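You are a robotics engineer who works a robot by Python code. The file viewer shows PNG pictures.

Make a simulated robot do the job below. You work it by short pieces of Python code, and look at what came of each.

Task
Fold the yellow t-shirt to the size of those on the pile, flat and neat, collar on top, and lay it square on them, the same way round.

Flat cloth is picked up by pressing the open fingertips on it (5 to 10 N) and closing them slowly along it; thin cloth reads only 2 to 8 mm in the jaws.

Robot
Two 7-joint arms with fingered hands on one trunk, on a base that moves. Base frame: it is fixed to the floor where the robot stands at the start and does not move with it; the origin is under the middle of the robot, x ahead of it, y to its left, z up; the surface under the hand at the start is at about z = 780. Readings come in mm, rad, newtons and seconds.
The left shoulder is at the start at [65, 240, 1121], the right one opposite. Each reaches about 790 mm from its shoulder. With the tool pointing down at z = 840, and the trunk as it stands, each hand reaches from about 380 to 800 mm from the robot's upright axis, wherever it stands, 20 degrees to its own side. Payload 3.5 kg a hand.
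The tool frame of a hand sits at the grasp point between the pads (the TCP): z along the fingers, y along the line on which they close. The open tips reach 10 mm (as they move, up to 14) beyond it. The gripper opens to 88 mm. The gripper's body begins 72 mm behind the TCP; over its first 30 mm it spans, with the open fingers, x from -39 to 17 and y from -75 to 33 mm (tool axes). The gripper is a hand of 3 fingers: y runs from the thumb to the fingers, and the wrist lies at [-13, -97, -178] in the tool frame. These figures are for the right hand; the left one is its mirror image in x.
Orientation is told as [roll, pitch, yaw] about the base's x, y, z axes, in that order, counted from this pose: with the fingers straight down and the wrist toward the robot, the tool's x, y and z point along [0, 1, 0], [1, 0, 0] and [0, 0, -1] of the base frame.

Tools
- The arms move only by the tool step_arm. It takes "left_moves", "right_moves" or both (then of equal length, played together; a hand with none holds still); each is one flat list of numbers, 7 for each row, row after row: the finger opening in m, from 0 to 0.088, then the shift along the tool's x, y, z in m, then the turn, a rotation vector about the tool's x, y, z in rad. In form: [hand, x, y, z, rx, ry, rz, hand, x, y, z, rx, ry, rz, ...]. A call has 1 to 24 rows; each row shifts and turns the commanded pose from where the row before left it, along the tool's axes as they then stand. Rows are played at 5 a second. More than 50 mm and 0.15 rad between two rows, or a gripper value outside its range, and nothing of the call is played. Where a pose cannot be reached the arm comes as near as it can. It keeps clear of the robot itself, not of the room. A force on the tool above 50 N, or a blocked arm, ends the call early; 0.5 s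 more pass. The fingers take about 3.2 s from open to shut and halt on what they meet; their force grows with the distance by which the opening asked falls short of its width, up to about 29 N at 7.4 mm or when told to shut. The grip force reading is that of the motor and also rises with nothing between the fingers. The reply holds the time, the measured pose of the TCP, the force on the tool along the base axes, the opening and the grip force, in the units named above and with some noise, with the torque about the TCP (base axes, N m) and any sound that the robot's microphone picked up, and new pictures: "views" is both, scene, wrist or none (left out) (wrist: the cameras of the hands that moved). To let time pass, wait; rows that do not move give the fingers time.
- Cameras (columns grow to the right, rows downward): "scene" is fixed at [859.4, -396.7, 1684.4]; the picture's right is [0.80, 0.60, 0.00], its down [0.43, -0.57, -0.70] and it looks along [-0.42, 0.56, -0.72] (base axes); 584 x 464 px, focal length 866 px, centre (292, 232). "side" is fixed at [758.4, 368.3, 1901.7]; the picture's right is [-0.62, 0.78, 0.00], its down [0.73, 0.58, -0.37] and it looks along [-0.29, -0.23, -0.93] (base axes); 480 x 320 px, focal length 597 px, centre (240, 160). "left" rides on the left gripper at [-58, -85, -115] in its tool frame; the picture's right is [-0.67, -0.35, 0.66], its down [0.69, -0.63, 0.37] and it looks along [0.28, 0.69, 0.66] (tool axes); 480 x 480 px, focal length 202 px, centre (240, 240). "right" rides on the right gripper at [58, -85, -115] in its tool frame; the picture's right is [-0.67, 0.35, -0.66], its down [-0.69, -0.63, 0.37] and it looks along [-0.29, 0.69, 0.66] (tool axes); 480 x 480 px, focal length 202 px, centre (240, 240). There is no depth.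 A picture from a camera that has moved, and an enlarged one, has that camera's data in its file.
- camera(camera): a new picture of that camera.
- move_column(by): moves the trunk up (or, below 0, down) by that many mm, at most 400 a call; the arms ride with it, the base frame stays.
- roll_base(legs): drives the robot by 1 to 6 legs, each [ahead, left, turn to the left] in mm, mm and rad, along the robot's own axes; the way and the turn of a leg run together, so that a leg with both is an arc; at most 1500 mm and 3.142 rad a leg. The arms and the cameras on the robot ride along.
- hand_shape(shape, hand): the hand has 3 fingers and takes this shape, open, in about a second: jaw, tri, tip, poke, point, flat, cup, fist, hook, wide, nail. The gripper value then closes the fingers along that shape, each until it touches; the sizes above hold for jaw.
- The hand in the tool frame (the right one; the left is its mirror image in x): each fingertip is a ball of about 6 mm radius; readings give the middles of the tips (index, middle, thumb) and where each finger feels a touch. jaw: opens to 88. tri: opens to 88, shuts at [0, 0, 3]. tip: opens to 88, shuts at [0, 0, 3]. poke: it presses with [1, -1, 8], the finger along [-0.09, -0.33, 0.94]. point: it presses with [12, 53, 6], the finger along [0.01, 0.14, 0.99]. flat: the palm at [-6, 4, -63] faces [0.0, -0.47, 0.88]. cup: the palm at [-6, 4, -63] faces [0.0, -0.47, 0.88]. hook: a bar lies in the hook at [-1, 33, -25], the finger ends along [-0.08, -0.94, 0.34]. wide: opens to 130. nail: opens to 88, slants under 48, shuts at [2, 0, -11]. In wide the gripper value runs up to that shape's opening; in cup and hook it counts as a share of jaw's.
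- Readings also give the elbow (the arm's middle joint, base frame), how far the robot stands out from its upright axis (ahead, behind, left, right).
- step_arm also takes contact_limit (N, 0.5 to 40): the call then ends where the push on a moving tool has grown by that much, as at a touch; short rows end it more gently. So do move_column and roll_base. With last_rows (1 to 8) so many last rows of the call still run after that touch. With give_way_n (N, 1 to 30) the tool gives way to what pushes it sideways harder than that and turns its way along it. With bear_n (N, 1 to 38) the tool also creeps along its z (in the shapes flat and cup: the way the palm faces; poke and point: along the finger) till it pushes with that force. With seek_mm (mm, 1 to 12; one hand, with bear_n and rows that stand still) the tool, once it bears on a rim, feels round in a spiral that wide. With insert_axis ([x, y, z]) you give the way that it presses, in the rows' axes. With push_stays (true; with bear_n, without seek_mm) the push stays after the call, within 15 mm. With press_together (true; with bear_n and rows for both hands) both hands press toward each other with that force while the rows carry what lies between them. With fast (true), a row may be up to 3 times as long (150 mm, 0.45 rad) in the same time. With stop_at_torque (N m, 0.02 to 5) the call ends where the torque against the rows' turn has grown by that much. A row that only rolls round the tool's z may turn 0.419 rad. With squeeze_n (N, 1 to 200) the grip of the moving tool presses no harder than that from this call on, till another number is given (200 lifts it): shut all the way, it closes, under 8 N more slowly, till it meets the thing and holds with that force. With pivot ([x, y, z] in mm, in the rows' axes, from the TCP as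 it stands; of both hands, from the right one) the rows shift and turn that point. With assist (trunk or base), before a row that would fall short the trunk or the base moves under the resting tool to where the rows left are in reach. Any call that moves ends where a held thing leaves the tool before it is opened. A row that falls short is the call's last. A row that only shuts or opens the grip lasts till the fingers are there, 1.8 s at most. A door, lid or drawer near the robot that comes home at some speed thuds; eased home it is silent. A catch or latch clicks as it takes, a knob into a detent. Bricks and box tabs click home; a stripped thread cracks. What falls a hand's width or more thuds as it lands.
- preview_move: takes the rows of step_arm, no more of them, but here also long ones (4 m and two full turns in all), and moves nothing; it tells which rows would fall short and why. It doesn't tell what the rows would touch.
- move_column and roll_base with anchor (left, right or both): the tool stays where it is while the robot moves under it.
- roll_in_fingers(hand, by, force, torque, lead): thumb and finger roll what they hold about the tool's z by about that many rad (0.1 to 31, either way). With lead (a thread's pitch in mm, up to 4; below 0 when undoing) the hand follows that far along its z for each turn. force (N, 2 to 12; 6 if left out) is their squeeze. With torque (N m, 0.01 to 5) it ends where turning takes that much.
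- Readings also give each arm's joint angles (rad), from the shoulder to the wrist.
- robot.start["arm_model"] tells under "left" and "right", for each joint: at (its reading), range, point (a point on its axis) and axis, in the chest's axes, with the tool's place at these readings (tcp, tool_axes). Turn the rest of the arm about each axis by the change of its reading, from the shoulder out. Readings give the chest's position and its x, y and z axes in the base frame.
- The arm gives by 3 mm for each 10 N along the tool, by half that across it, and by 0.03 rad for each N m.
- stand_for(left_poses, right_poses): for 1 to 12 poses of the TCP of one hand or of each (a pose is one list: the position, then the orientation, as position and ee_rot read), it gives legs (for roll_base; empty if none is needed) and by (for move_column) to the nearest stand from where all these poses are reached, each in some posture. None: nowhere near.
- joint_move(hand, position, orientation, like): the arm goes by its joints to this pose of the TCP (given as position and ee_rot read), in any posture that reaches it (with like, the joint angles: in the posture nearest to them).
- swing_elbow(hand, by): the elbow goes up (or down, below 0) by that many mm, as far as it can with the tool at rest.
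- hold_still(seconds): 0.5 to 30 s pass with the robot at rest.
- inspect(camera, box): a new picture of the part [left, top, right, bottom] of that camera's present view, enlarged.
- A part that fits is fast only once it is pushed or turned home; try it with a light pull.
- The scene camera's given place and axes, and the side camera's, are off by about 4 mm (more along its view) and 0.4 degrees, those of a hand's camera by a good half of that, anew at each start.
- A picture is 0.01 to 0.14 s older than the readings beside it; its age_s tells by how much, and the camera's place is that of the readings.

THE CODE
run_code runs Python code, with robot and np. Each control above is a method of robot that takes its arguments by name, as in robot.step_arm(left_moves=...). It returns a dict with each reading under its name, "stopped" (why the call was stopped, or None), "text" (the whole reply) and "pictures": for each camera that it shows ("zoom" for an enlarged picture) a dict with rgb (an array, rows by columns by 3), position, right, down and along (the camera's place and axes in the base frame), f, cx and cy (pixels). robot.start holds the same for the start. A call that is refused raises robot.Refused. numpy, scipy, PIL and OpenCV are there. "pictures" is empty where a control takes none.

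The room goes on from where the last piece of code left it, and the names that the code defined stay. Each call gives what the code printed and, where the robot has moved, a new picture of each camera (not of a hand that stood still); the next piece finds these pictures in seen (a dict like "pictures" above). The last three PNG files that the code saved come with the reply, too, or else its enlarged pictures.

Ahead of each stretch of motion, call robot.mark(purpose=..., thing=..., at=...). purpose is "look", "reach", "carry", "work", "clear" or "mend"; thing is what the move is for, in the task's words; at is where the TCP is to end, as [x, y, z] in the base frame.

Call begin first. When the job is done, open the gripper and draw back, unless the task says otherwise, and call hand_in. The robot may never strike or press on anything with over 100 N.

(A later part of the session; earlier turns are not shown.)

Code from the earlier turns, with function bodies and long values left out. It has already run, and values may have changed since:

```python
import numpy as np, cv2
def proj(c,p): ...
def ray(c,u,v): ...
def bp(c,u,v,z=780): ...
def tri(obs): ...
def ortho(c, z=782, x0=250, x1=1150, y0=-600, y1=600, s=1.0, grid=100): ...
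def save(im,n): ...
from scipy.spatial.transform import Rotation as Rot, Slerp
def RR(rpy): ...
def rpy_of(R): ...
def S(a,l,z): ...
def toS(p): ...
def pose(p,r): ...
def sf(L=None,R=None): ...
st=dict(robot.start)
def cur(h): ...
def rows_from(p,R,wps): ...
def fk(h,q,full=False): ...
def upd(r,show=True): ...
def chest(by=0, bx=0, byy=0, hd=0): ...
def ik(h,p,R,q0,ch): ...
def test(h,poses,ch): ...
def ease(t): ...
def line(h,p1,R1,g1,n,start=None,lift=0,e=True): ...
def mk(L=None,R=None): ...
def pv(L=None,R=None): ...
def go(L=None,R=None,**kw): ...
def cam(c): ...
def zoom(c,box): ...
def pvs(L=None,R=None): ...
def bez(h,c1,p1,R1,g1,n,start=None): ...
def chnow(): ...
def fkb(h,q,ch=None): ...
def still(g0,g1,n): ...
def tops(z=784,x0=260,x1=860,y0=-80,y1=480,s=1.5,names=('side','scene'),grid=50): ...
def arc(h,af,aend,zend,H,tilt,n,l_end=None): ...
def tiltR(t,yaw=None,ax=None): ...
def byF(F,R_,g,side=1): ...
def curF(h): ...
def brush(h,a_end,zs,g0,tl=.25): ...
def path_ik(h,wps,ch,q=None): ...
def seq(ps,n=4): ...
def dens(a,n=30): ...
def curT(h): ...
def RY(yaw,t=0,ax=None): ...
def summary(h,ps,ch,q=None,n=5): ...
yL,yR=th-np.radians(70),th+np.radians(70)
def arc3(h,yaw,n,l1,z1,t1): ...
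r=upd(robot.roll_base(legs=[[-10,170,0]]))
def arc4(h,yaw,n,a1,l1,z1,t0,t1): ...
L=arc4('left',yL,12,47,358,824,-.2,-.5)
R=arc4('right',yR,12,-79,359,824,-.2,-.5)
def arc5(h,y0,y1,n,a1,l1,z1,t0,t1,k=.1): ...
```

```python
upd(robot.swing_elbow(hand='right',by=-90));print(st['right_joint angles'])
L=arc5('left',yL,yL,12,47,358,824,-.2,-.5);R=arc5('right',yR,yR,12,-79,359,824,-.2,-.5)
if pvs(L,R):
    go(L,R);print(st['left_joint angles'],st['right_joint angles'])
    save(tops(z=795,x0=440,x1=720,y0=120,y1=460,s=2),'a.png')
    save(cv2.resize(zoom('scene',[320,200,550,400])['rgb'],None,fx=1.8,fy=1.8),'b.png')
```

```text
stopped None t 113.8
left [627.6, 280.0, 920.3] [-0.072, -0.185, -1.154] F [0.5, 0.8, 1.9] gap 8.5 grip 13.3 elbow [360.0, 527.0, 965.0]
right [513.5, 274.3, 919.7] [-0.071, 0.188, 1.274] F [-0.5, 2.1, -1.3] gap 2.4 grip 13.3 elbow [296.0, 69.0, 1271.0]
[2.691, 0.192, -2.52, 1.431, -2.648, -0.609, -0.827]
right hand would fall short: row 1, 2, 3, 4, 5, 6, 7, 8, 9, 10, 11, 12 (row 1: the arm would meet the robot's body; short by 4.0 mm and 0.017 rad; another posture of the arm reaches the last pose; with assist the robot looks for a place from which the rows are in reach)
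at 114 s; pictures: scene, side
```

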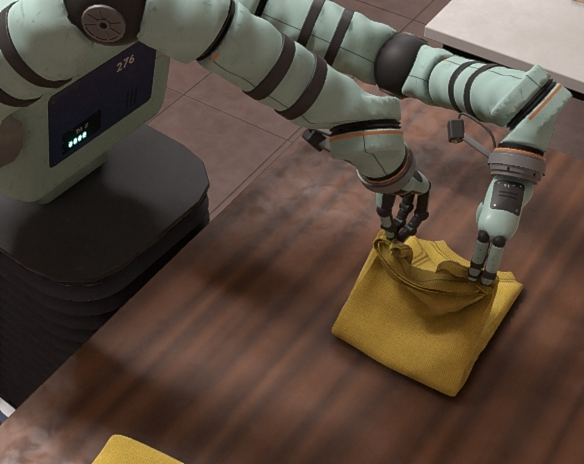

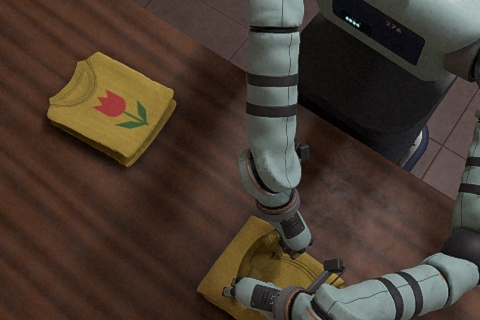

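```python
for l1,t1 in((297,-.2),(297,-.35),(285,-.4),(270,-.5),(255,-.5)):
    print(l1,t1,end=' ');pvs(arc5('left',yL,yL,10,47,l1,824,-.2,-.5),arc5('right',yR,yR,10,-79,l1,824,-.2,t1,0))
# self-motion of the right arm at the present pose
p,R_=cur('right');q=np.array(st['right_joint angles'])
for sgn in(1,-1):
    qq=q.copy()
    for k in range(8):
        a,T,pts,ax=fk('right',qq,True);J=np.vstack([np.cross(ax,a-pts).T/300,ax.T]);nv=np.linalg.svd(J)[2][-1]
        if k==0: nv*=np.sign(nv[2])*sgn
        elif nv@last<0: nv=-nv
        last=nv;qq,e,_=ik('right',p,R_,qq+.2*nv,chnow())
        print(sgn,np.round(qq,2),round(e),np.round(fkb('right',qq)[2][3]))
```

```text
297 -0.2 right hand would fall short: row 5, 6, 7, 8, 9, 10 (row 5: the arm would meet the robot's body; short by 10.0 mm and 0.0 rad; another posture of the arm reaches the last pose; with assist the robot looks for a place from which the rows are in reach)
297 -0.35 right hand would fall short: row 2, 3, 4, 5, 6, 7, 8, 9, 10 (row 2: the arm would meet the robot's body; short by 6.0 mm and 0.017 rad; another posture of the arm reaches the last pose; with assist the robot looks for a place from which the rows are in reach)
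285 -0.4 right hand would fall short: row 2, 3, 4, 5, 6, 7, 8, 9, 10 (row 2: the arm would meet the robot's body; short by 8.0 mm and 0.017 rad; another posture of the arm reaches the last pose; with assist the robot looks for a place from which the rows are in reach)
270 -0.5 right hand would fall short: row 3, 4, 5, 6, 7, 8, 9, 10 (row 3: the arm would meet the robot's body; short by 8.0 mm and 0.017 rad; another posture of the arm reaches the last pose; with assist the robot looks for a place from which the rows are in reach)
255 -0.5 right hand would fall short: row 2, 3, 4, 5, 6, 7, 8, 9, 10 (row 2: the arm would meet the robot's body; short by 9.0 mm and 0.035 rad; another posture of the arm reaches the last pose; with assist the robot looks for a place from which the rows are in reach)
1 [ 2.65  0.23 -2.46  1.41 -2.8  -0.6  -0.72] 0 [ 309.   59. 1265.]
1 [ 2.64  0.24 -2.45  1.41 -2.84 -0.6  -0.7 ] 0 [ 311.   56. 1265.]
1 [ 2.64  0.24 -2.45  1.41 -2.84 -0.6  -0.7 ] 0 [ 311.   56. 1265.]
1 [ 2.64  0.24 -2.45  1.41 -2.84 -0.6  -0.7 ] 0 [ 311.   56. 1265.]
1 [ 2.64  0.24 -2.45  1.41 -2.84 -0.6  -0.7 ] 0 [ 311.   56. 1265.]
1 [ 2.64  0.24 -2.45  1.41 -2.84 -0.6  -0.7 ] 0 [ 311.   56. 1265.]
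1 [ 2.64  0.24 -2.45  1.41 -2.84 -0.6  -0.7 ] 0 [ 311.   56. 1265.]
1 [ 2.64  0.24 -2.45  1.41 -2.84 -0.6  -0.7 ] 0 [ 311.   56. 1265.]
-1 [ 2.69  0.17 -2.55  1.41 -2.59 -0.63 -0.86] 0 [ 298.   74. 1267.]
-1 [ 2.69  0.17 -2.55  1.41 -2.59 -0.63 -0.86] 0 [ 298.   74. 1267.]
-1 [ 2.69  0.17 -2.55  1.41 -2.59 -0.63 -0.86] 0 [ 298.   74. 1267.]
-1 [ 2.69  0.17 -2.55  1.41 -2.59 -0.63 -0.86] 0 [ 298.   74. 1267.]
-1 [ 2.69  0.17 -2.55  1.41 -2.59 -0.63 -0.86] 0 [ 298.   74. 1267.]
-1 [ 2.69  0.17 -2.55  1.41 -2.59 -0.63 -0.86] 0 [ 298.   74. 1267.]
-1 [ 2.69  0.17 -2.55  1.41 -2.59 -0.63 -0.86] 0 [ 298.   74. 1267.]
-1 [ 2.69  0.17 -2.55  1.41 -2.59 -0.63 -0.86] 0 [ 298.   74. 1267.]
at 114 s; pictures: scene, side
```

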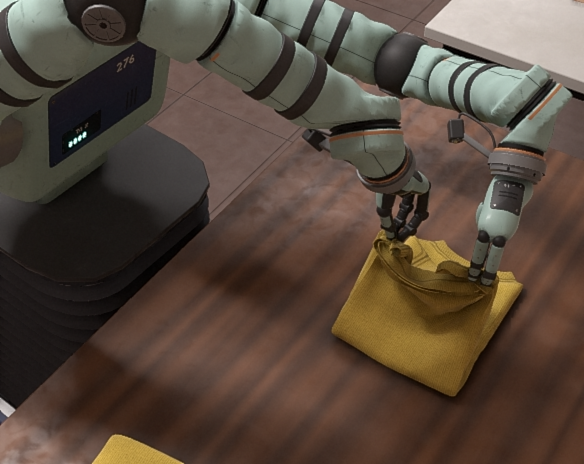

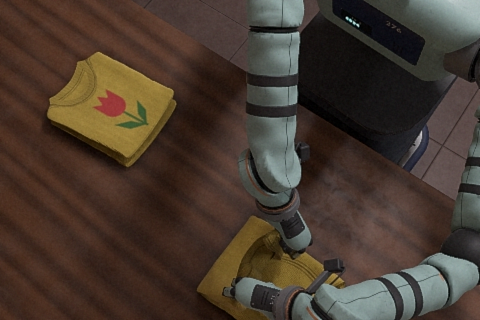

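```python
def arc6(h,y0,y1,n,a1,l1,z1,t0,t1,k=.1,pw=1):
    p,_=cur(h);a0,l0=toS(p);o=[]
    for i in range(1,n+1):
        t=i/n;s=.5*t+.5*ease(t);u=min(1,t*2.5) if pw<1 else t**pw
        o.append((S(a0+(a1-a0)*min(1,1.6*s),l0+(l1-l0)*(s+k*np.sin(np.pi*s)),p[2]+(z1-p[2])*s),RY(y0+(y1-y0)*u,t0+(t1-t0)*u),0))
    return o
for yl,tr in((-1.45,-.5),(-1.45,-.3),(-1.45,-.15),(yL,-.15)):
    print(yl,tr,end=' ');pvs(arc6('left',yL,yl,12,47,358,824,-.2,-.5,pw=.5),arc6('right',yR,yR,12,-79,359,824,-.2,tr,pw=2))
# is it the other hand? move the left far off in the preview
pl,Rl=cur('left')
print('left away',end=' ');pvs([(pl+[10*min(i,4),25*min(i,5),0],Rl,0) for i in range(1,13)],[(*cur('right'),0)]*2+arc6('right',yR,yR,10,-79,359,824,-.2,-.5))
```

```text
-1.45 -0.5 right hand would fall short: row 2, 3, 4, 5, 6, 7, 8, 9, 10, 11, 12 (row 2: the arm would meet the robot's body; short by 6.0 mm and 0.0 rad; another posture of the arm reaches the last pose; with assist the robot looks for a place from which the rows are in reach)
-1.45 -0.3 right hand would fall short: row 2, 3, 4, 5, 6, 7, 8, 9, 10, 11, 12 (row 2: the arm would meet the robot's body; short by 5.0 mm and 0.0 rad; another posture of the arm reaches the last pose; with assist the robot looks for a place from which the rows are in reach)
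-1.45 -0.15 right hand would fall short: row 3, 4, 5, 6, 7, 8, 9, 10 (row 3: the arm would meet the robot's body; short by 10.0 mm and 0.0 rad; another posture of the arm reaches the last pose; with assist the robot looks for a place from which the rows are in reach)
-1.1623892818282233 -0.15 right hand would fall short: row 3, 4, 5, 6, 7, 8, 9, 10 (row 3: the arm would meet the robot's body; short by 10.0 mm and 0.0 rad; another posture of the arm reaches the last pose; with assist the robot looks for a place from which the rows are in reach)
left away right hand would fall short: row 3, 4, 5, 6, 7, 8, 9, 10, 11, 12 (row 3: the arm would meet the robot's body; short by 6.0 mm and 0.017 rad; another posture of the arm reaches the last pose; with assist the robot looks for a place from which the rows are in reach)
at 114 s; pictures: scene, side
```

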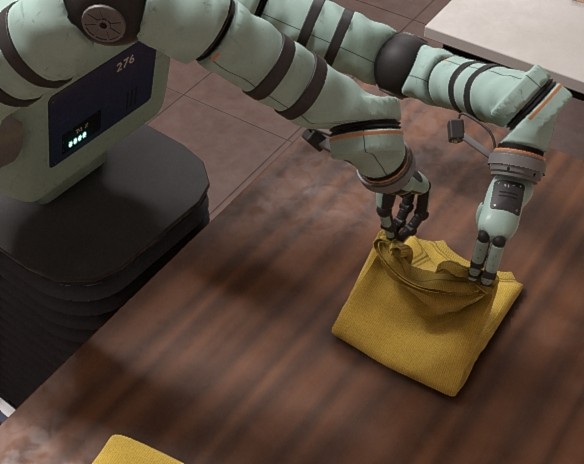

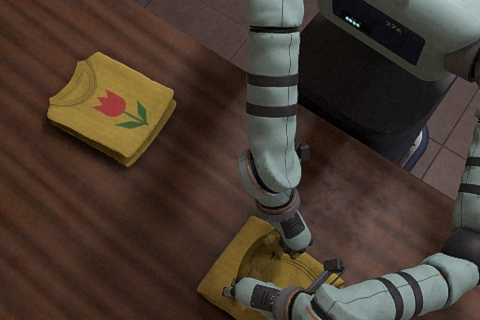

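```python
p,R_=cur('right');q=np.array(st['right_joint angles'])
tests={'+x':([30,0,0],[0,0,0]),'-x':([-30,0,0],[0,0,0]),'+y':([0,30,0],[0,0,0]),'-y':([0,-30,0],[0,0,0]),'+z':([0,0,30],[0,0,0]),'-z':([0,0,-30],[0,0,0]),'-zz':([0,0,-90],[0,0,0]),
'tilt-':([0,0,0],[-.14,0,0]),'tilt+':([0,0,0],[.14,0,0]),'ry+':([0,0,0],[0,.14,0]),'ry-':([0,0,0],[0,-.14,0]),'yaw+':([0,0,0],[0,0,.14]),'yaw-':([0,0,0],[0,0,-.14])}
for k,(d,w) in tests.items():
    W=[(p+np.array(d)*t,Rot.from_rotvec(np.array(w)*t).as_matrix()@R_,0) for t in(.25,.5,.75,1)]
    r=robot.preview_move(**mk(None,W));qq=ik('right',W[-1][0],W[-1][1],q,chnow())[0]
    print(k,np.round(qq,2),r['text'].split('\n')[0][:130])
```

```text
+x [ 2.6   0.17 -2.55  1.26 -2.66 -0.72 -0.78] every row is in reach
-x [ 2.74  0.2  -2.49  1.55 -2.65 -0.53 -0.85] every row is in reach
+y [ 2.67  0.1  -2.52  1.31 -2.63 -0.67 -0.75] right hand would fall short: row 2 (row 2: the arm would meet the robot's body; short by 7.0 mm and 0.0 rad; another posture of th
-y [ 2.68  0.26 -2.53  1.5  -2.67 -0.58 -0.89] every row is in reach
+z [ 2.73  0.2  -2.53  1.39 -2.64 -0.7  -0.77] every row is in reach
-z [ 2.62  0.16 -2.52  1.42 -2.66 -0.54 -0.87] every row is in reach
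-zz [ 2.5   0.12 -2.51  1.41 -2.7  -0.41 -0.95] right hand would fall short: row 3, 4 (row 3: the arm would meet the robot's body; short by 21.0 mm and 0.0 rad; another posture o
tilt- [ 2.69  0.1  -2.55  1.31 -2.76 -0.76 -0.61] every row is in reach
tilt+ [ 2.61  0.32 -2.43  1.5  -2.66 -0.48 -0.97] every row is in reach
ry+ [ 2.6   0.19 -2.52  1.27 -2.6  -0.84 -0.71] every row is in reach
ry- [ 2.74  0.18 -2.52  1.53 -2.7  -0.39 -0.92] every row is in reach
yaw+ [ 2.64  0.22 -2.48  1.38 -2.68 -0.68 -0.92] every row is in reach
yaw- [ 2.71  0.16 -2.55  1.44 -2.67 -0.56 -0.68] every row is in reach
at 114 s; pictures: scene, side
```

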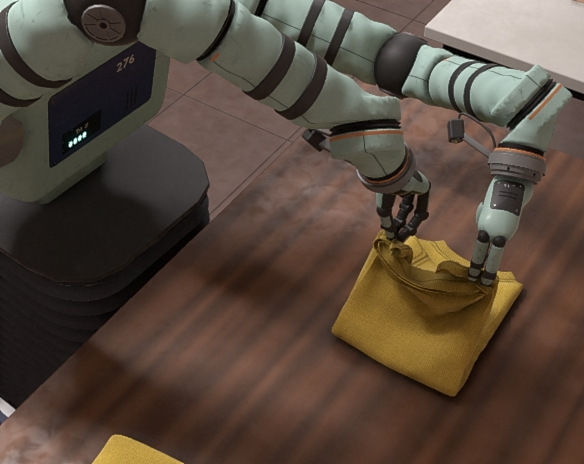

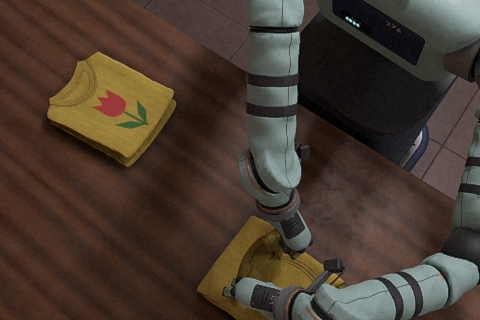

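```python
yL2=-1.36
L=arc6('left',yL,yL2,12,47,358,824,-.2,-.5,pw=.5);R=arc6('right',yR,yR,12,-79,359,824,-.2,-.45,pw=1.5)
robot.mark(purpose='work',thing='yellow t-shirt (fold the hem up to the shoulders)',at=list(L[-1][0]))
r=go(L,R);print(r['text'][-300:]);print(st['left_joint angles'],st['right_joint angles'],toS(cur('left')[0]),toS(cur('right')[0]))
save(tops(z=795,x0=440,x1=720,y0=120,y1=460,s=2),'a.png')
save(cv2.resize(zoom('scene',[320,200,550,400])['rgb'],None,fx=1.8,fy=1.8),'b.png')
```

```text
stopped None t 114.8
left [627.8, 289.8, 908.8] [-0.091, -0.311, -1.229] F [0.2, 1.3, 1.2] gap 8.5 grip 13.4 elbow [350.0, 529.0, 946.0]
right [512.4, 278.7, 914.5] [-0.073, 0.189, 1.274] F [0.8, 1.3, 0.2] gap 2.4 grip 13.0 elbow [297.0, 72.0, 1267.0]
urn about the tool's z of: [0.0, -0.698]
trunk travel left (down, up): [-144.0, 310.0]
robot x, y, heading: [-13.5, 173.1, -0.004]
stands out: [670.0, 230.0, 430.0, 300.0]
chest position: [40.8, 176.1, 1060.4]
chest axes: [[0.9669, -0.0006, -0.2553], [0.0003, 1.0, -0.0009], [0.2553, 0.0008, 0.9669]]
[1.197, 0.665, -0.328, 1.276, 2.053, -1.597, -0.222] [2.683, 0.178, -2.519, 1.424, -2.648, -0.599, -0.827] [ 43.01084952 305.78742097] [-72.84432737 301.55091439]
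at 115 s; pictures: scene, right, left, side, a.png, b.png
```

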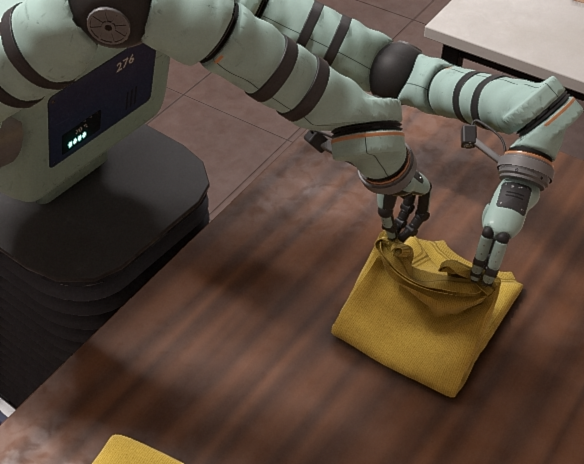

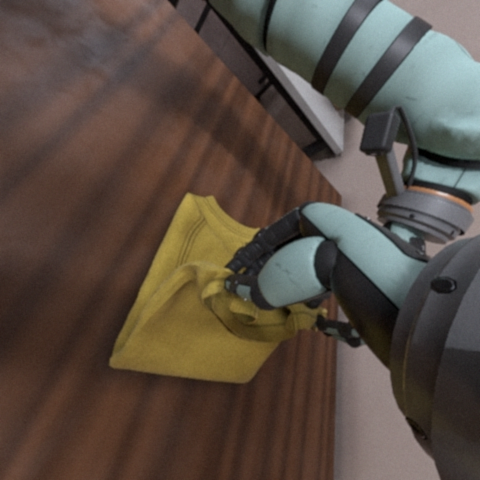

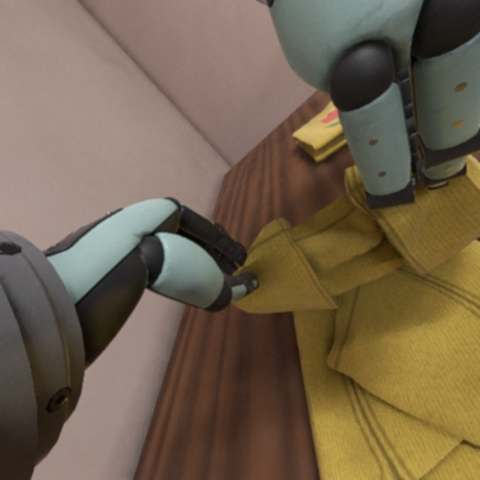

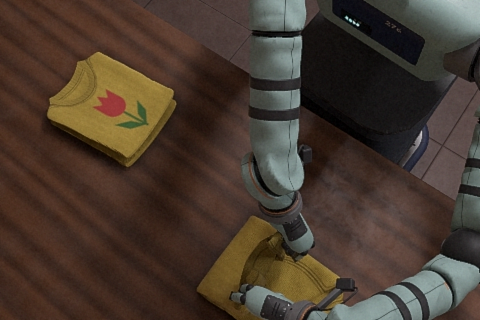

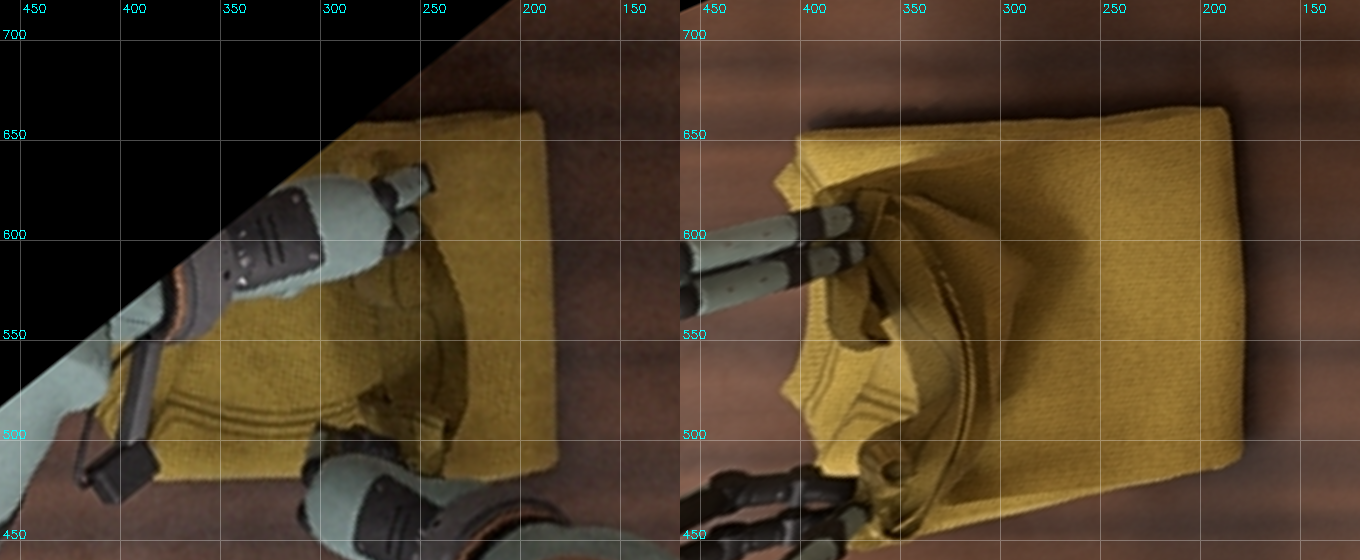

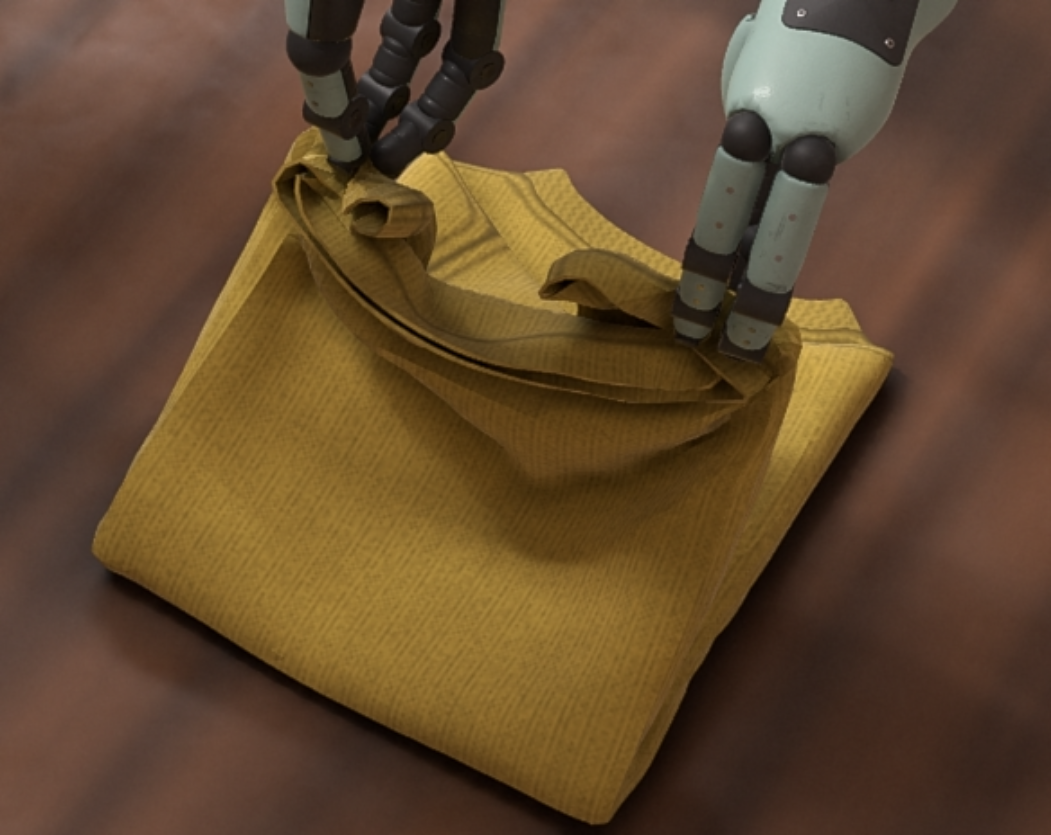

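```python
print([ (k,v) for k,v in r.items() if 'short' in k or 'short' in str(v)[:300] and k!='pictures'])
def arcR(h,R1,n,a1,l1,z1,k=.1,pw=1):
    p,R0_=cur(h);a0,l0=toS(p);o=[];rv=Rot.from_matrix(R0_.T@R1).as_rotvec()
    for i in range(1,n+1):
        t=i/n;s=.5*t+.5*ease(t);u=min(1,t*2.5) if pw<1 else t**pw
        o.append((S(a0+(a1-a0)*min(1,1.6*s),l0+(l1-l0)*(s+k*np.sin(np.pi*s)),p[2]+(z1-p[2])*s),R0_@Rot.from_rotvec(rv*u).as_matrix(),0))
    return o
for tr in(-.45,-.2):
    pvs(arcR('left',RY(yL2,-.5),11,47,358,824,pw=.5),arcR('right',RY(yR,tr),11,-79,359,824,pw=1.5))
```

```text
[('right hand out of reach, approached as far as the arm can', "row 2 (row 2: the arm would meet the robot's body; short by 8.0 mm and 0.017 rad)")]
right hand would fall short: row 1, 2, 3, 4, 5, 6, 7, 8, 9, 10, 11 (row 1: the arm would meet the robot's body; short by 4.0 mm and 0.0 rad; another posture of the arm reaches the last pose; with assist the robot looks for a place from which the rows are in reach)
right hand would fall short: row 2, 3, 4, 5, 6, 7, 8, 9, 10, 11 (row 2: the arm would meet the robot's body; short by 9.0 mm and 0.0 rad; another posture of the arm reaches the last pose; with assist the robot looks for a place from which the rows are in reach)
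at 115 s; pictures: scene, side
```

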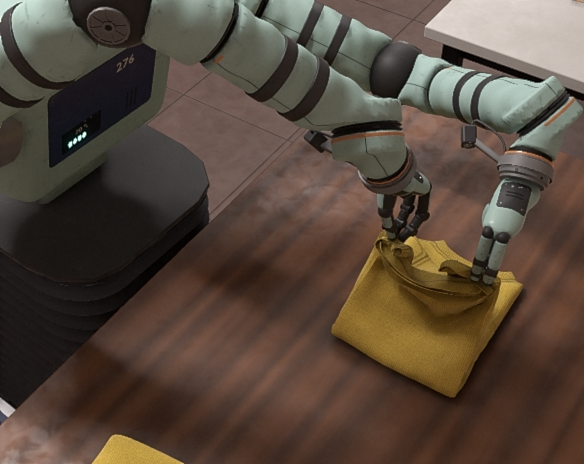

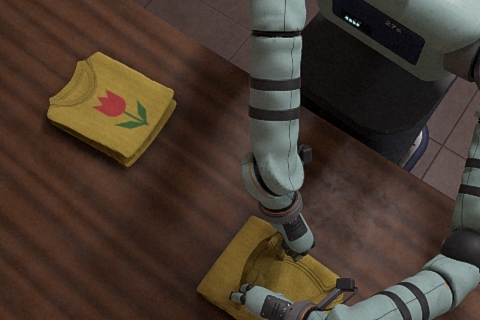

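```python
r=upd(robot.roll_base(legs=[[-8,140,0]],anchor='both'));print(r['robot x, y, heading'],st['right_joint angles'],st['left_joint angles'])
for tr in(-.45,-.3,-.15):
    L=arcR('left',RY(yL2,-.5),11,47,358,824,pw=.5);R=arcR('right',RY(yR,tr),11,-79,359,824,pw=1.5)
    if pvs(L,R):
        go(L,R);print(tr,st['left_joint angles'],st['right_joint angles'],toS(cur('left')[0]),toS(cur('right')[0]))
        save(tops(z=795,x0=440,x1=720,y0=120,y1=460,s=2),'a.png')
        save(cv2.resize(zoom('scene',[320,200,550,400])['rgb'],None,fx=1.8,fy=1.8),'b.png')
        break
```

```text
stopped None t 117.9
left [627.6, 290.7, 908.5] [-0.086, -0.314, -1.23] F [-0.1, 0.7, 2.0] gap 8.5 grip 12.7 elbow [369.0, 577.0, 952.0]
right [512.6, 280.1, 913.6] [-0.071, 0.197, 1.274] F [-0.8, 0.6, -0.2] gap 2.4 grip 13.1 elbow [303.0, 99.0, 1292.0]
[-15.0, 295.5, 0.005] [2.667, 0.503, -2.564, 1.688, -2.824, -0.515, -0.99] [1.33, 0.449, -0.443, 1.189, 1.838, -1.44, -0.161]
right hand would fall short: row 8, 9, 10, 11 (row 8: joint 3, 5 at its end (1 is at the shoulder); short by 10.0 mm and 0.035 rad; another posture of the arm reaches the last pose; with assist the robot looks for a place from which the rows are in reach)
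every row is in reach
stopped None t 120.9
left [628.6, 342.0, 823.9] [-0.085, -0.49, -1.339] F [1.4, 0.7, 2.1] gap 8.5 grip 13.2 elbow [339.0, 590.0, 898.0]
right [502.7, 335.4, 825.8] [-0.106, 0.276, 1.267] F [-1.1, 1.1, 0.7] gap 2.4 grip 13.1 elbow [321.0, 179.0, 1238.0]
-0.3 [1.127, 0.415, -0.278, 1.037, 2.021, -1.464, -0.641] [2.546, 0.202, -2.562, 1.574, -2.777, -0.363, -0.977] [ 46.90523408 357.84809489] [-79.16458232 358.72638446]
at 121 s; pictures: scene, right, left, side, a.png, b.png
```

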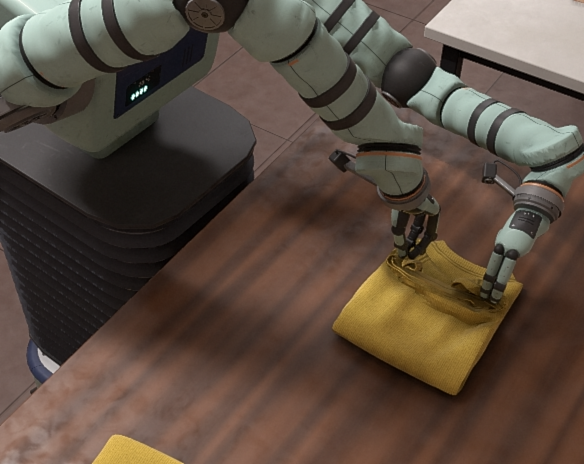

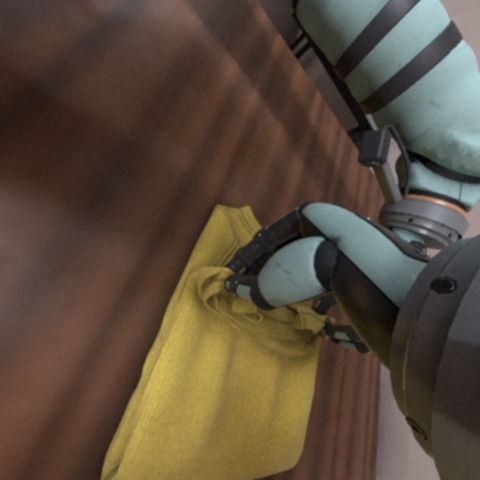

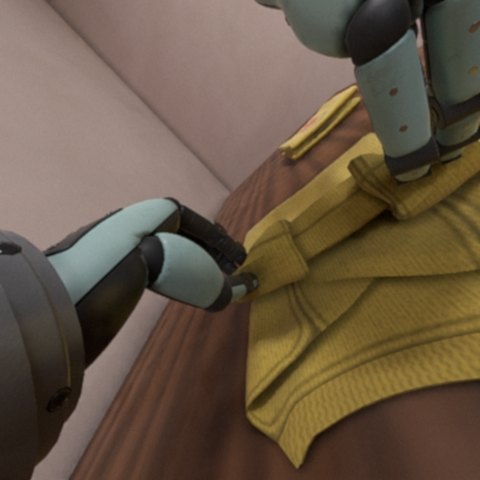

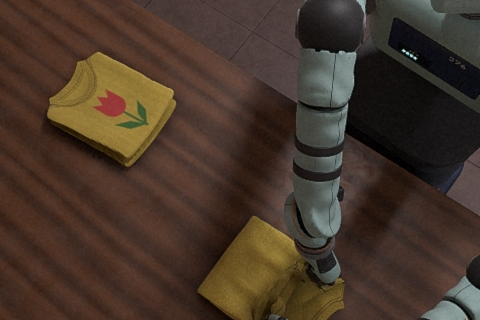

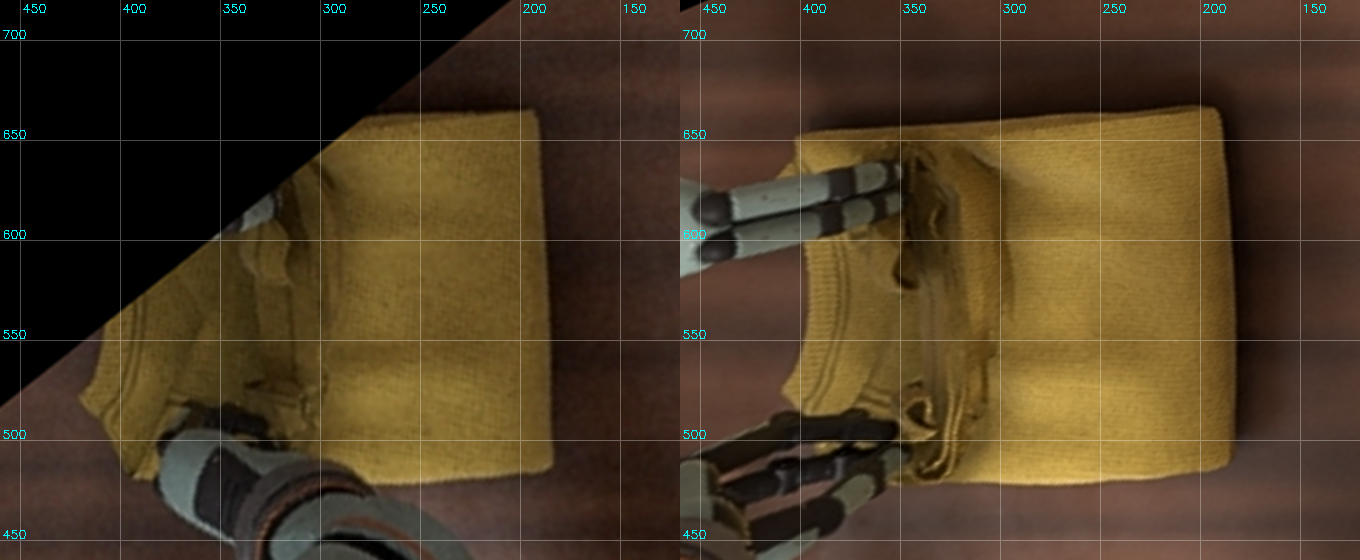

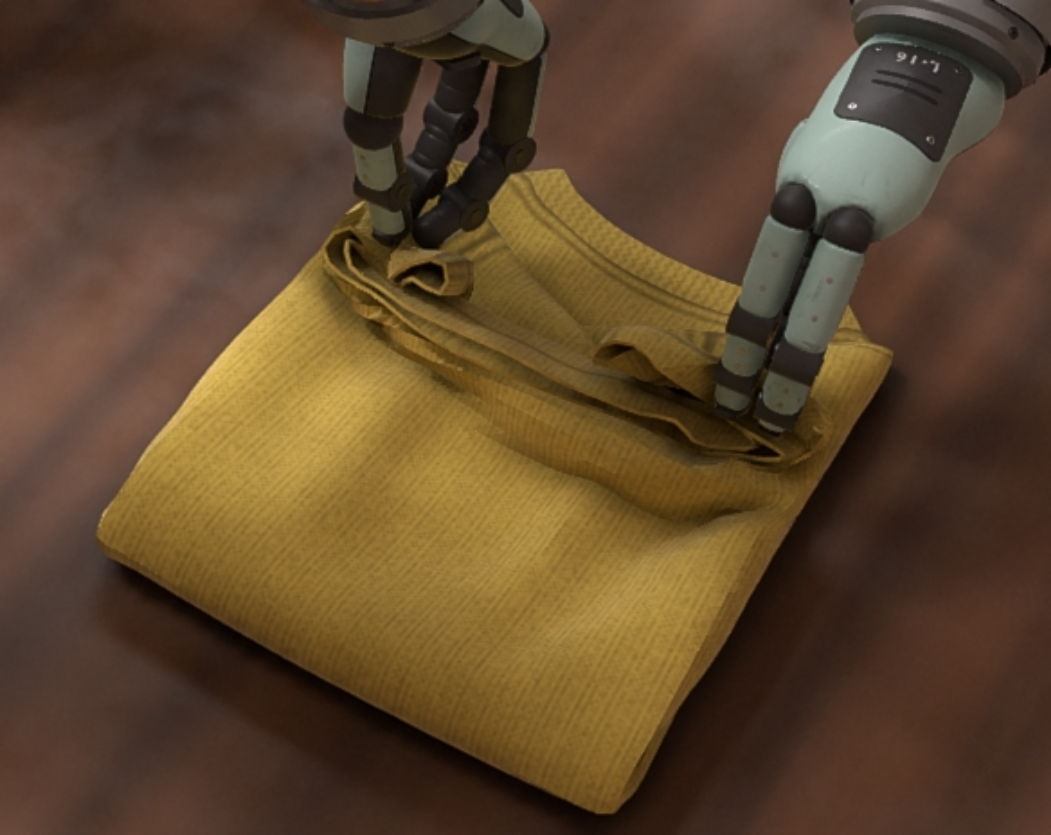

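```python
for tr in(-.3,-.2,-.1,0):
    L=arcR('left',RY(yL2,-.5),6,46,382,821,k=0);R=arcR('right',RY(yR,tr),6,-77,384,821,k=0)
    if pvs(L,R):
        go(L,R);print(tr,st['left_joint angles'],st['right_joint angles'],toS(cur('left')[0]),toS(cur('right')[0]))
        save(tops(z=795,x0=440,x1=720,y0=120,y1=460,s=2),'a.png')
        save(cv2.resize(zoom('scene',[320,200,550,400])['rgb'],None,fx=1.8,fy=1.8),'b.png')
        save(np.hstack([zoom('left',[200,120,480,400])['rgb'],zoom('right',[150,200,370,420])['rgb']]),'c.png')
        break
```

```text
right hand would fall short: row 1, 2, 3, 4, 5, 6 (row 1: the arm would meet the robot's body; short by 3.0 mm and 0.0 rad; another posture of the arm reaches the last pose; with assist the robot looks for a place from which the rows are in reach)
every row is in reach
stopped None t 122.6
left [626.3, 366.2, 821.0] [-0.082, -0.499, -1.34] F [-0.1, -0.7, 2.3] gap 8.5 grip 12.9 elbow [333.0, 604.0, 895.0]
right [503.2, 360.4, 820.9] [-0.066, 0.188, 1.276] F [-0.7, 1.0, 0.1] gap 2.4 grip 13.2 elbow [331.0, 172.0, 1227.0]
-0.2 [1.096, 0.454, -0.253, 1.054, 2.063, -1.501, -0.654] [2.494, 0.22, -2.51, 1.539, -2.69, -0.332, -1.08] [ 46.04449672 382.14190338] [-77.18280307 383.65272697]
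at 123 s; pictures: scene, right, left, side, a.png, b.png, c.png
```

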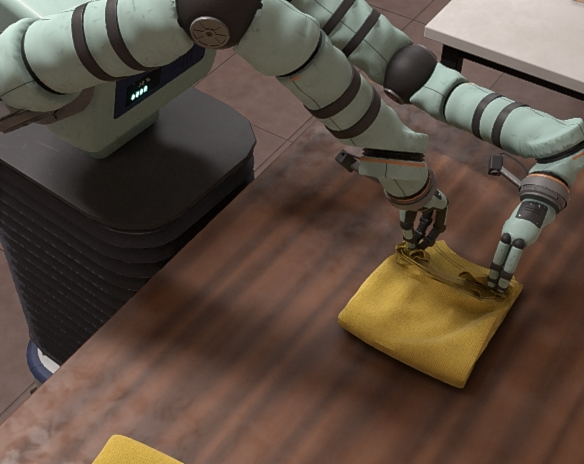

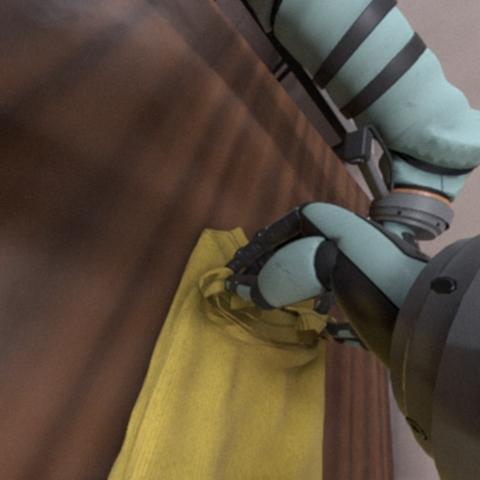

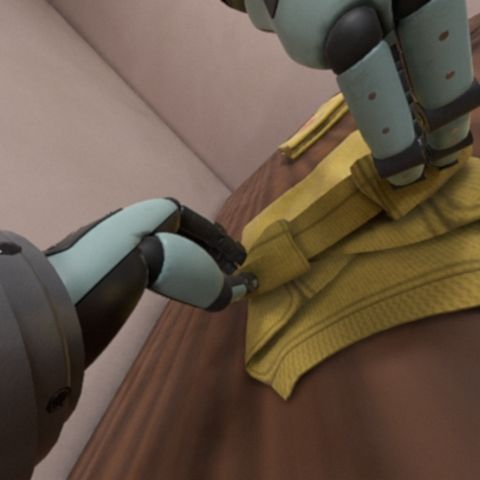

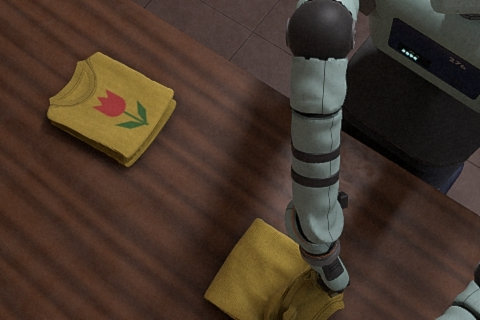

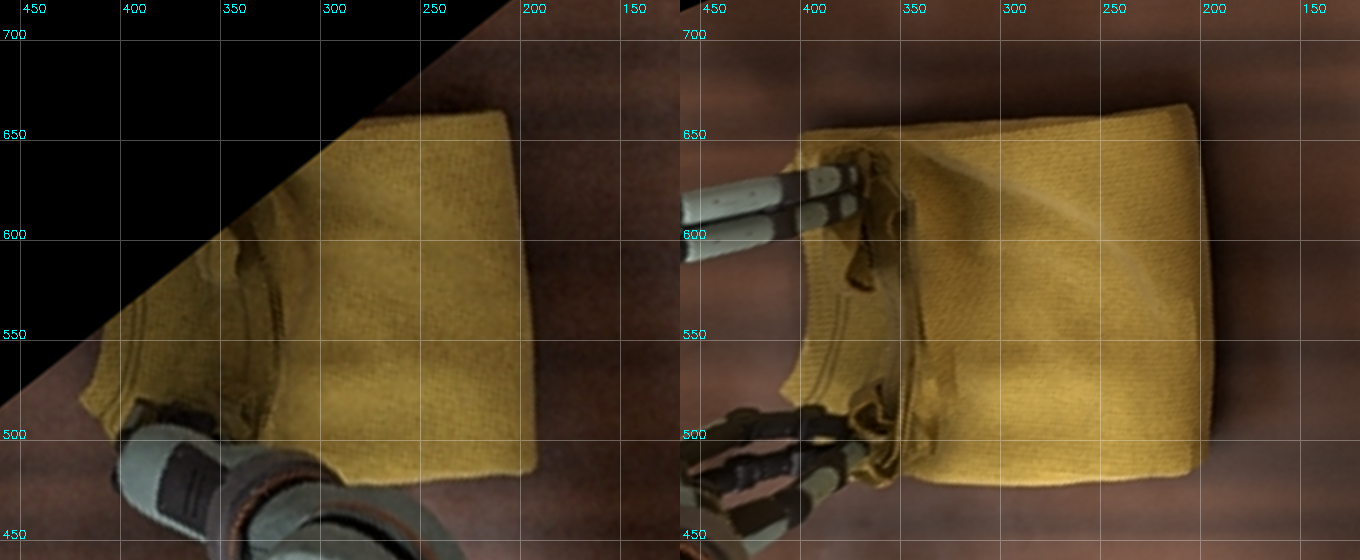

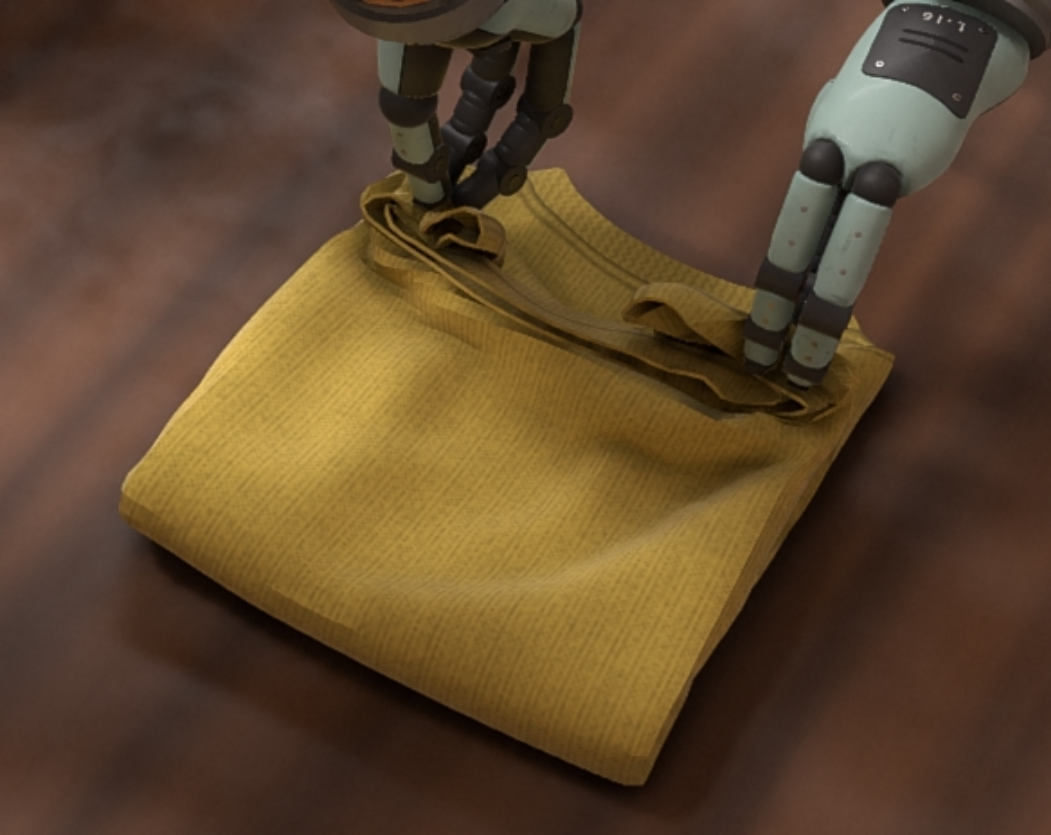

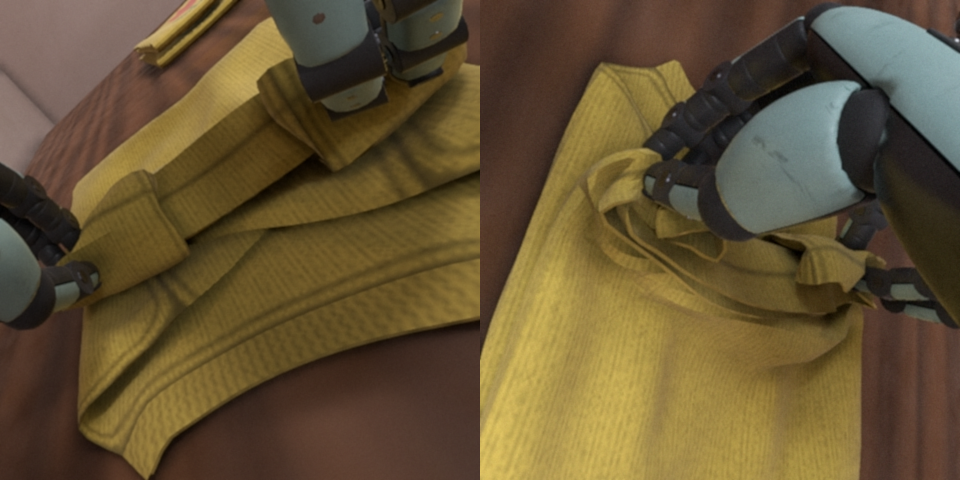

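```python
FLf,TR=curF('left'),curT('right');print(FLf,TR)
L=[];R=[]
for i in range(1,9):
    t=i/8
    L.append(byF(FLf+np.array([0,-4,5])*t*t,RY(yL2,-.5+.75*t),12+26*t,1))
    R.append(byF(TR+np.array([0,-4,7])*t*t,RY(yR,-.2+.5*t),7+31*t,-1))
if pvs(L,R):
    robot.mark(purpose='work',thing='yellow t-shirt (let go of the hem)',at=list(L[-1][0]))
    go(L,R)
    save(cv2.resize(zoom('scene',[340,200,550,380])['rgb'],None,fx=1.8,fy=1.8),'b.png')
    save(np.hstack([zoom('left',[200,120,480,400])['rgb'],zoom('right',[150,200,370,420])['rgb']]),'c.png')
```

```text
[629.91317773 358.13792741 821.80027016] [503.26056018 356.68550226 821.03725512]
every row is in reach
stopped None t 125.0
left [625.0, 376.7, 835.8] [0.044, 0.251, -1.351] F [1.5, 0.0, 0.3] gap 38.1 grip 0.0 elbow [377.0, 578.0, 978.0]
right [511.0, 374.0, 837.4] [0.1, -0.279, 1.267] F [-0.1, 0.5, -0.2] gap 37.4 grip 0.0 elbow [381.0, 27.0, 1153.1]
at 125 s; pictures: scene, right, left, side, b.png, c.png
```

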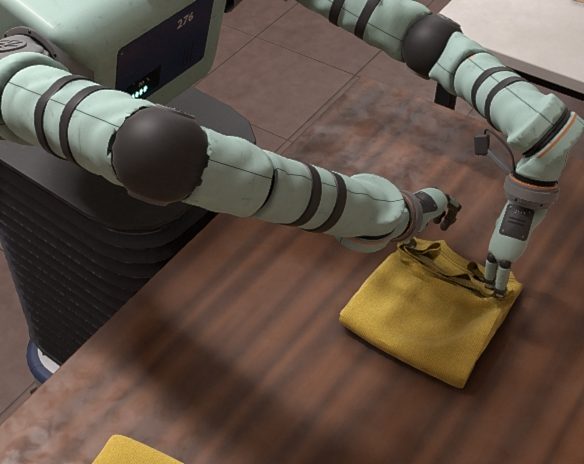

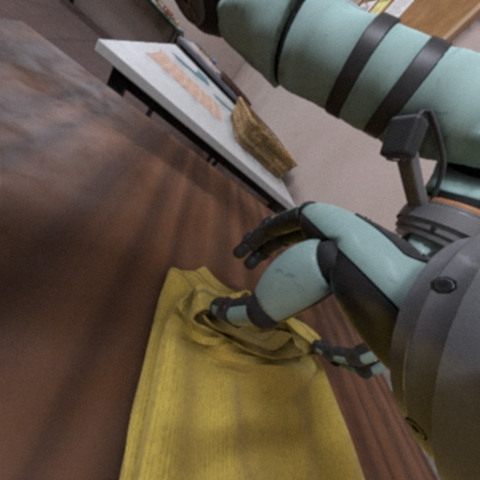

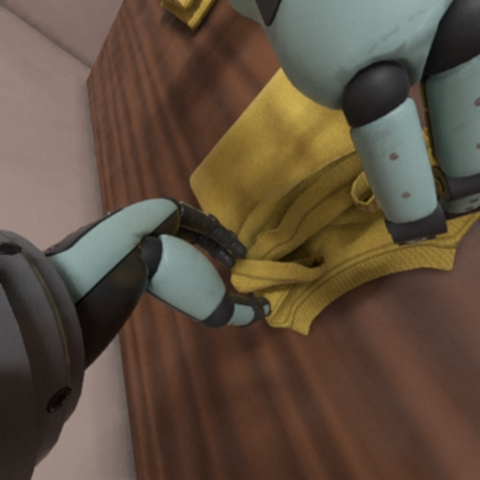

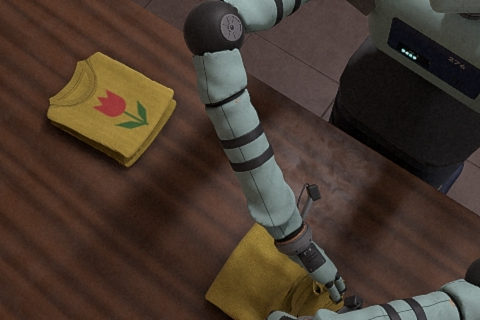

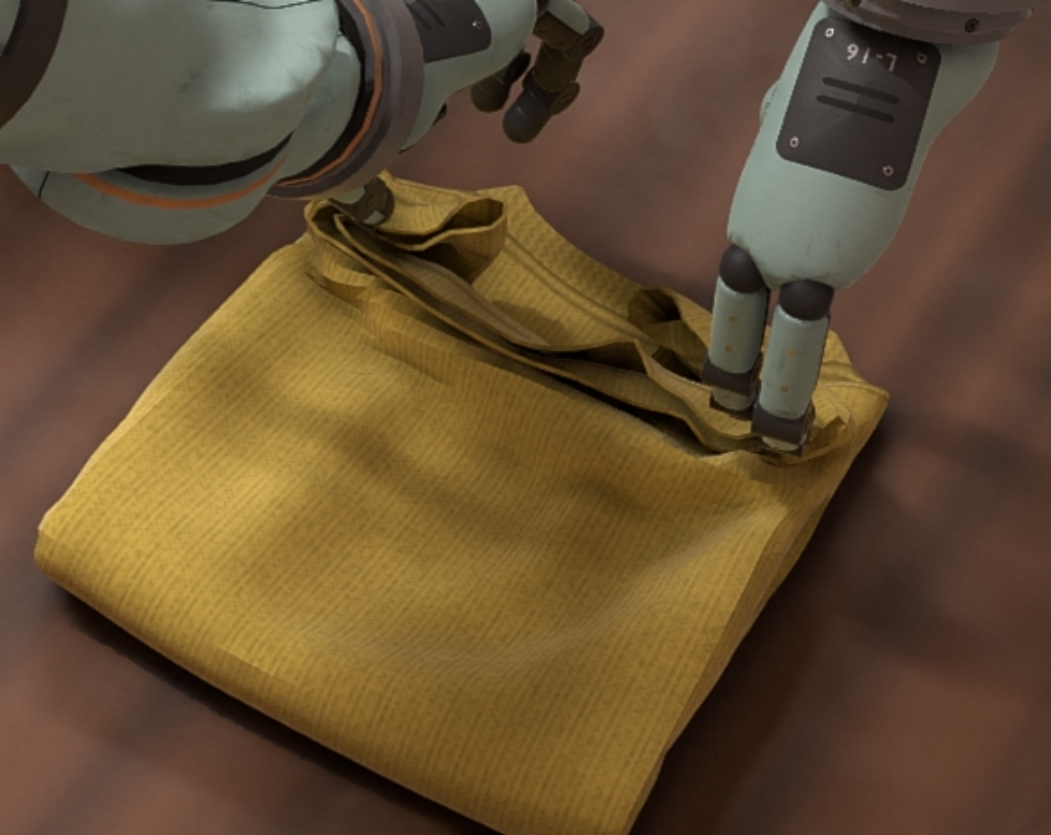

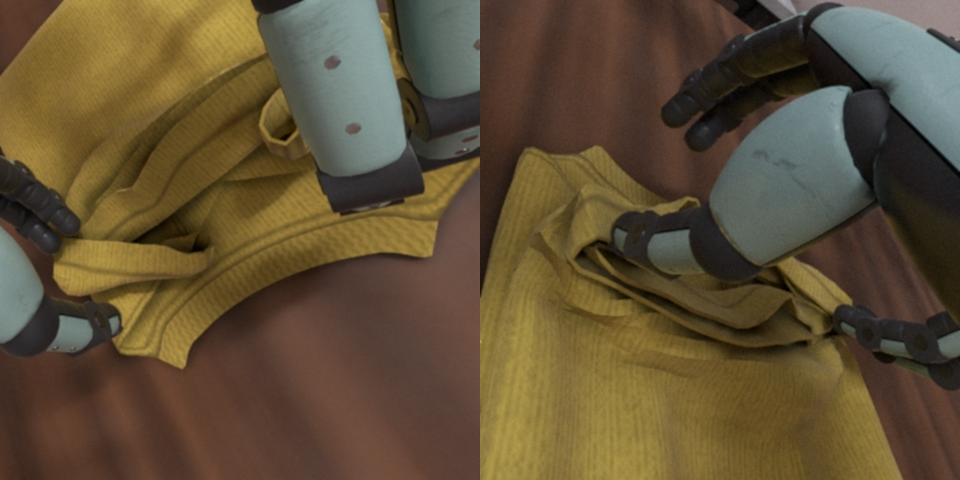

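```python
FLf,TR=curF('left'),curT('right');print(toS(FLf),FLf[2],toS(TR),TR[2])
prof=[(366,835),(354,841),(340,838),(330,827),(328,817),(335,814),(344,814),(353,814),(362,816),(371,820),(380,824),(389,825),(398,823),(406,819),(414,815),(421,813),(425,820),(425,836),(420,852)]
L=[];R=[]
for i,(l,z) in enumerate(prof):
    g=min(60,42+5*i);k=min(1,(i+1)/4)
    L.append(byF(S(47-9*k,l,z),RY(yL2,.27),g,1));R.append(byF(S(-77+6*k,l-1,z),RY(yR,.33),g,-1))
if pvs(L,R):
    robot.mark(purpose='work',thing='yellow t-shirt (turn the hem flat)',at=list(L[-1][0]))
    r=go(L,R);print([k for k in r if 'reach' in k])
    save(cv2.resize(zoom('scene',[330,200,550,400])['rgb'],None,fx=1.8,fy=1.8),'b.png')
    save(np.hstack([cam('left')['rgb'],cam('right')['rgb']]),'c.png');save(tops(z=795,x0=440,x1=720,y0=120,y1=460,s=2),'a.png')
```

```text
[ 51.01584387 370.22131422] 826.8172868543703 [-76.35882076 374.89443857] 828.7131714101882
every row is in reach
stopped None t 129.4
left [608.5, 436.4, 863.8] [0.038, 0.26, -1.353] F [0.6, -0.2, 1.6] gap 57.8 grip 0.1 elbow [365.0, 632.0, 986.0]
right [517.7, 428.8, 865.7] [0.119, -0.312, 1.262] F [0.4, 0.9, -2.2] gap 58.1 grip 0.0 elbow [380.0, 74.0, 1167.0]
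[]
at 129 s; pictures: scene, right, left, side, b.png, c.png, a.png
```

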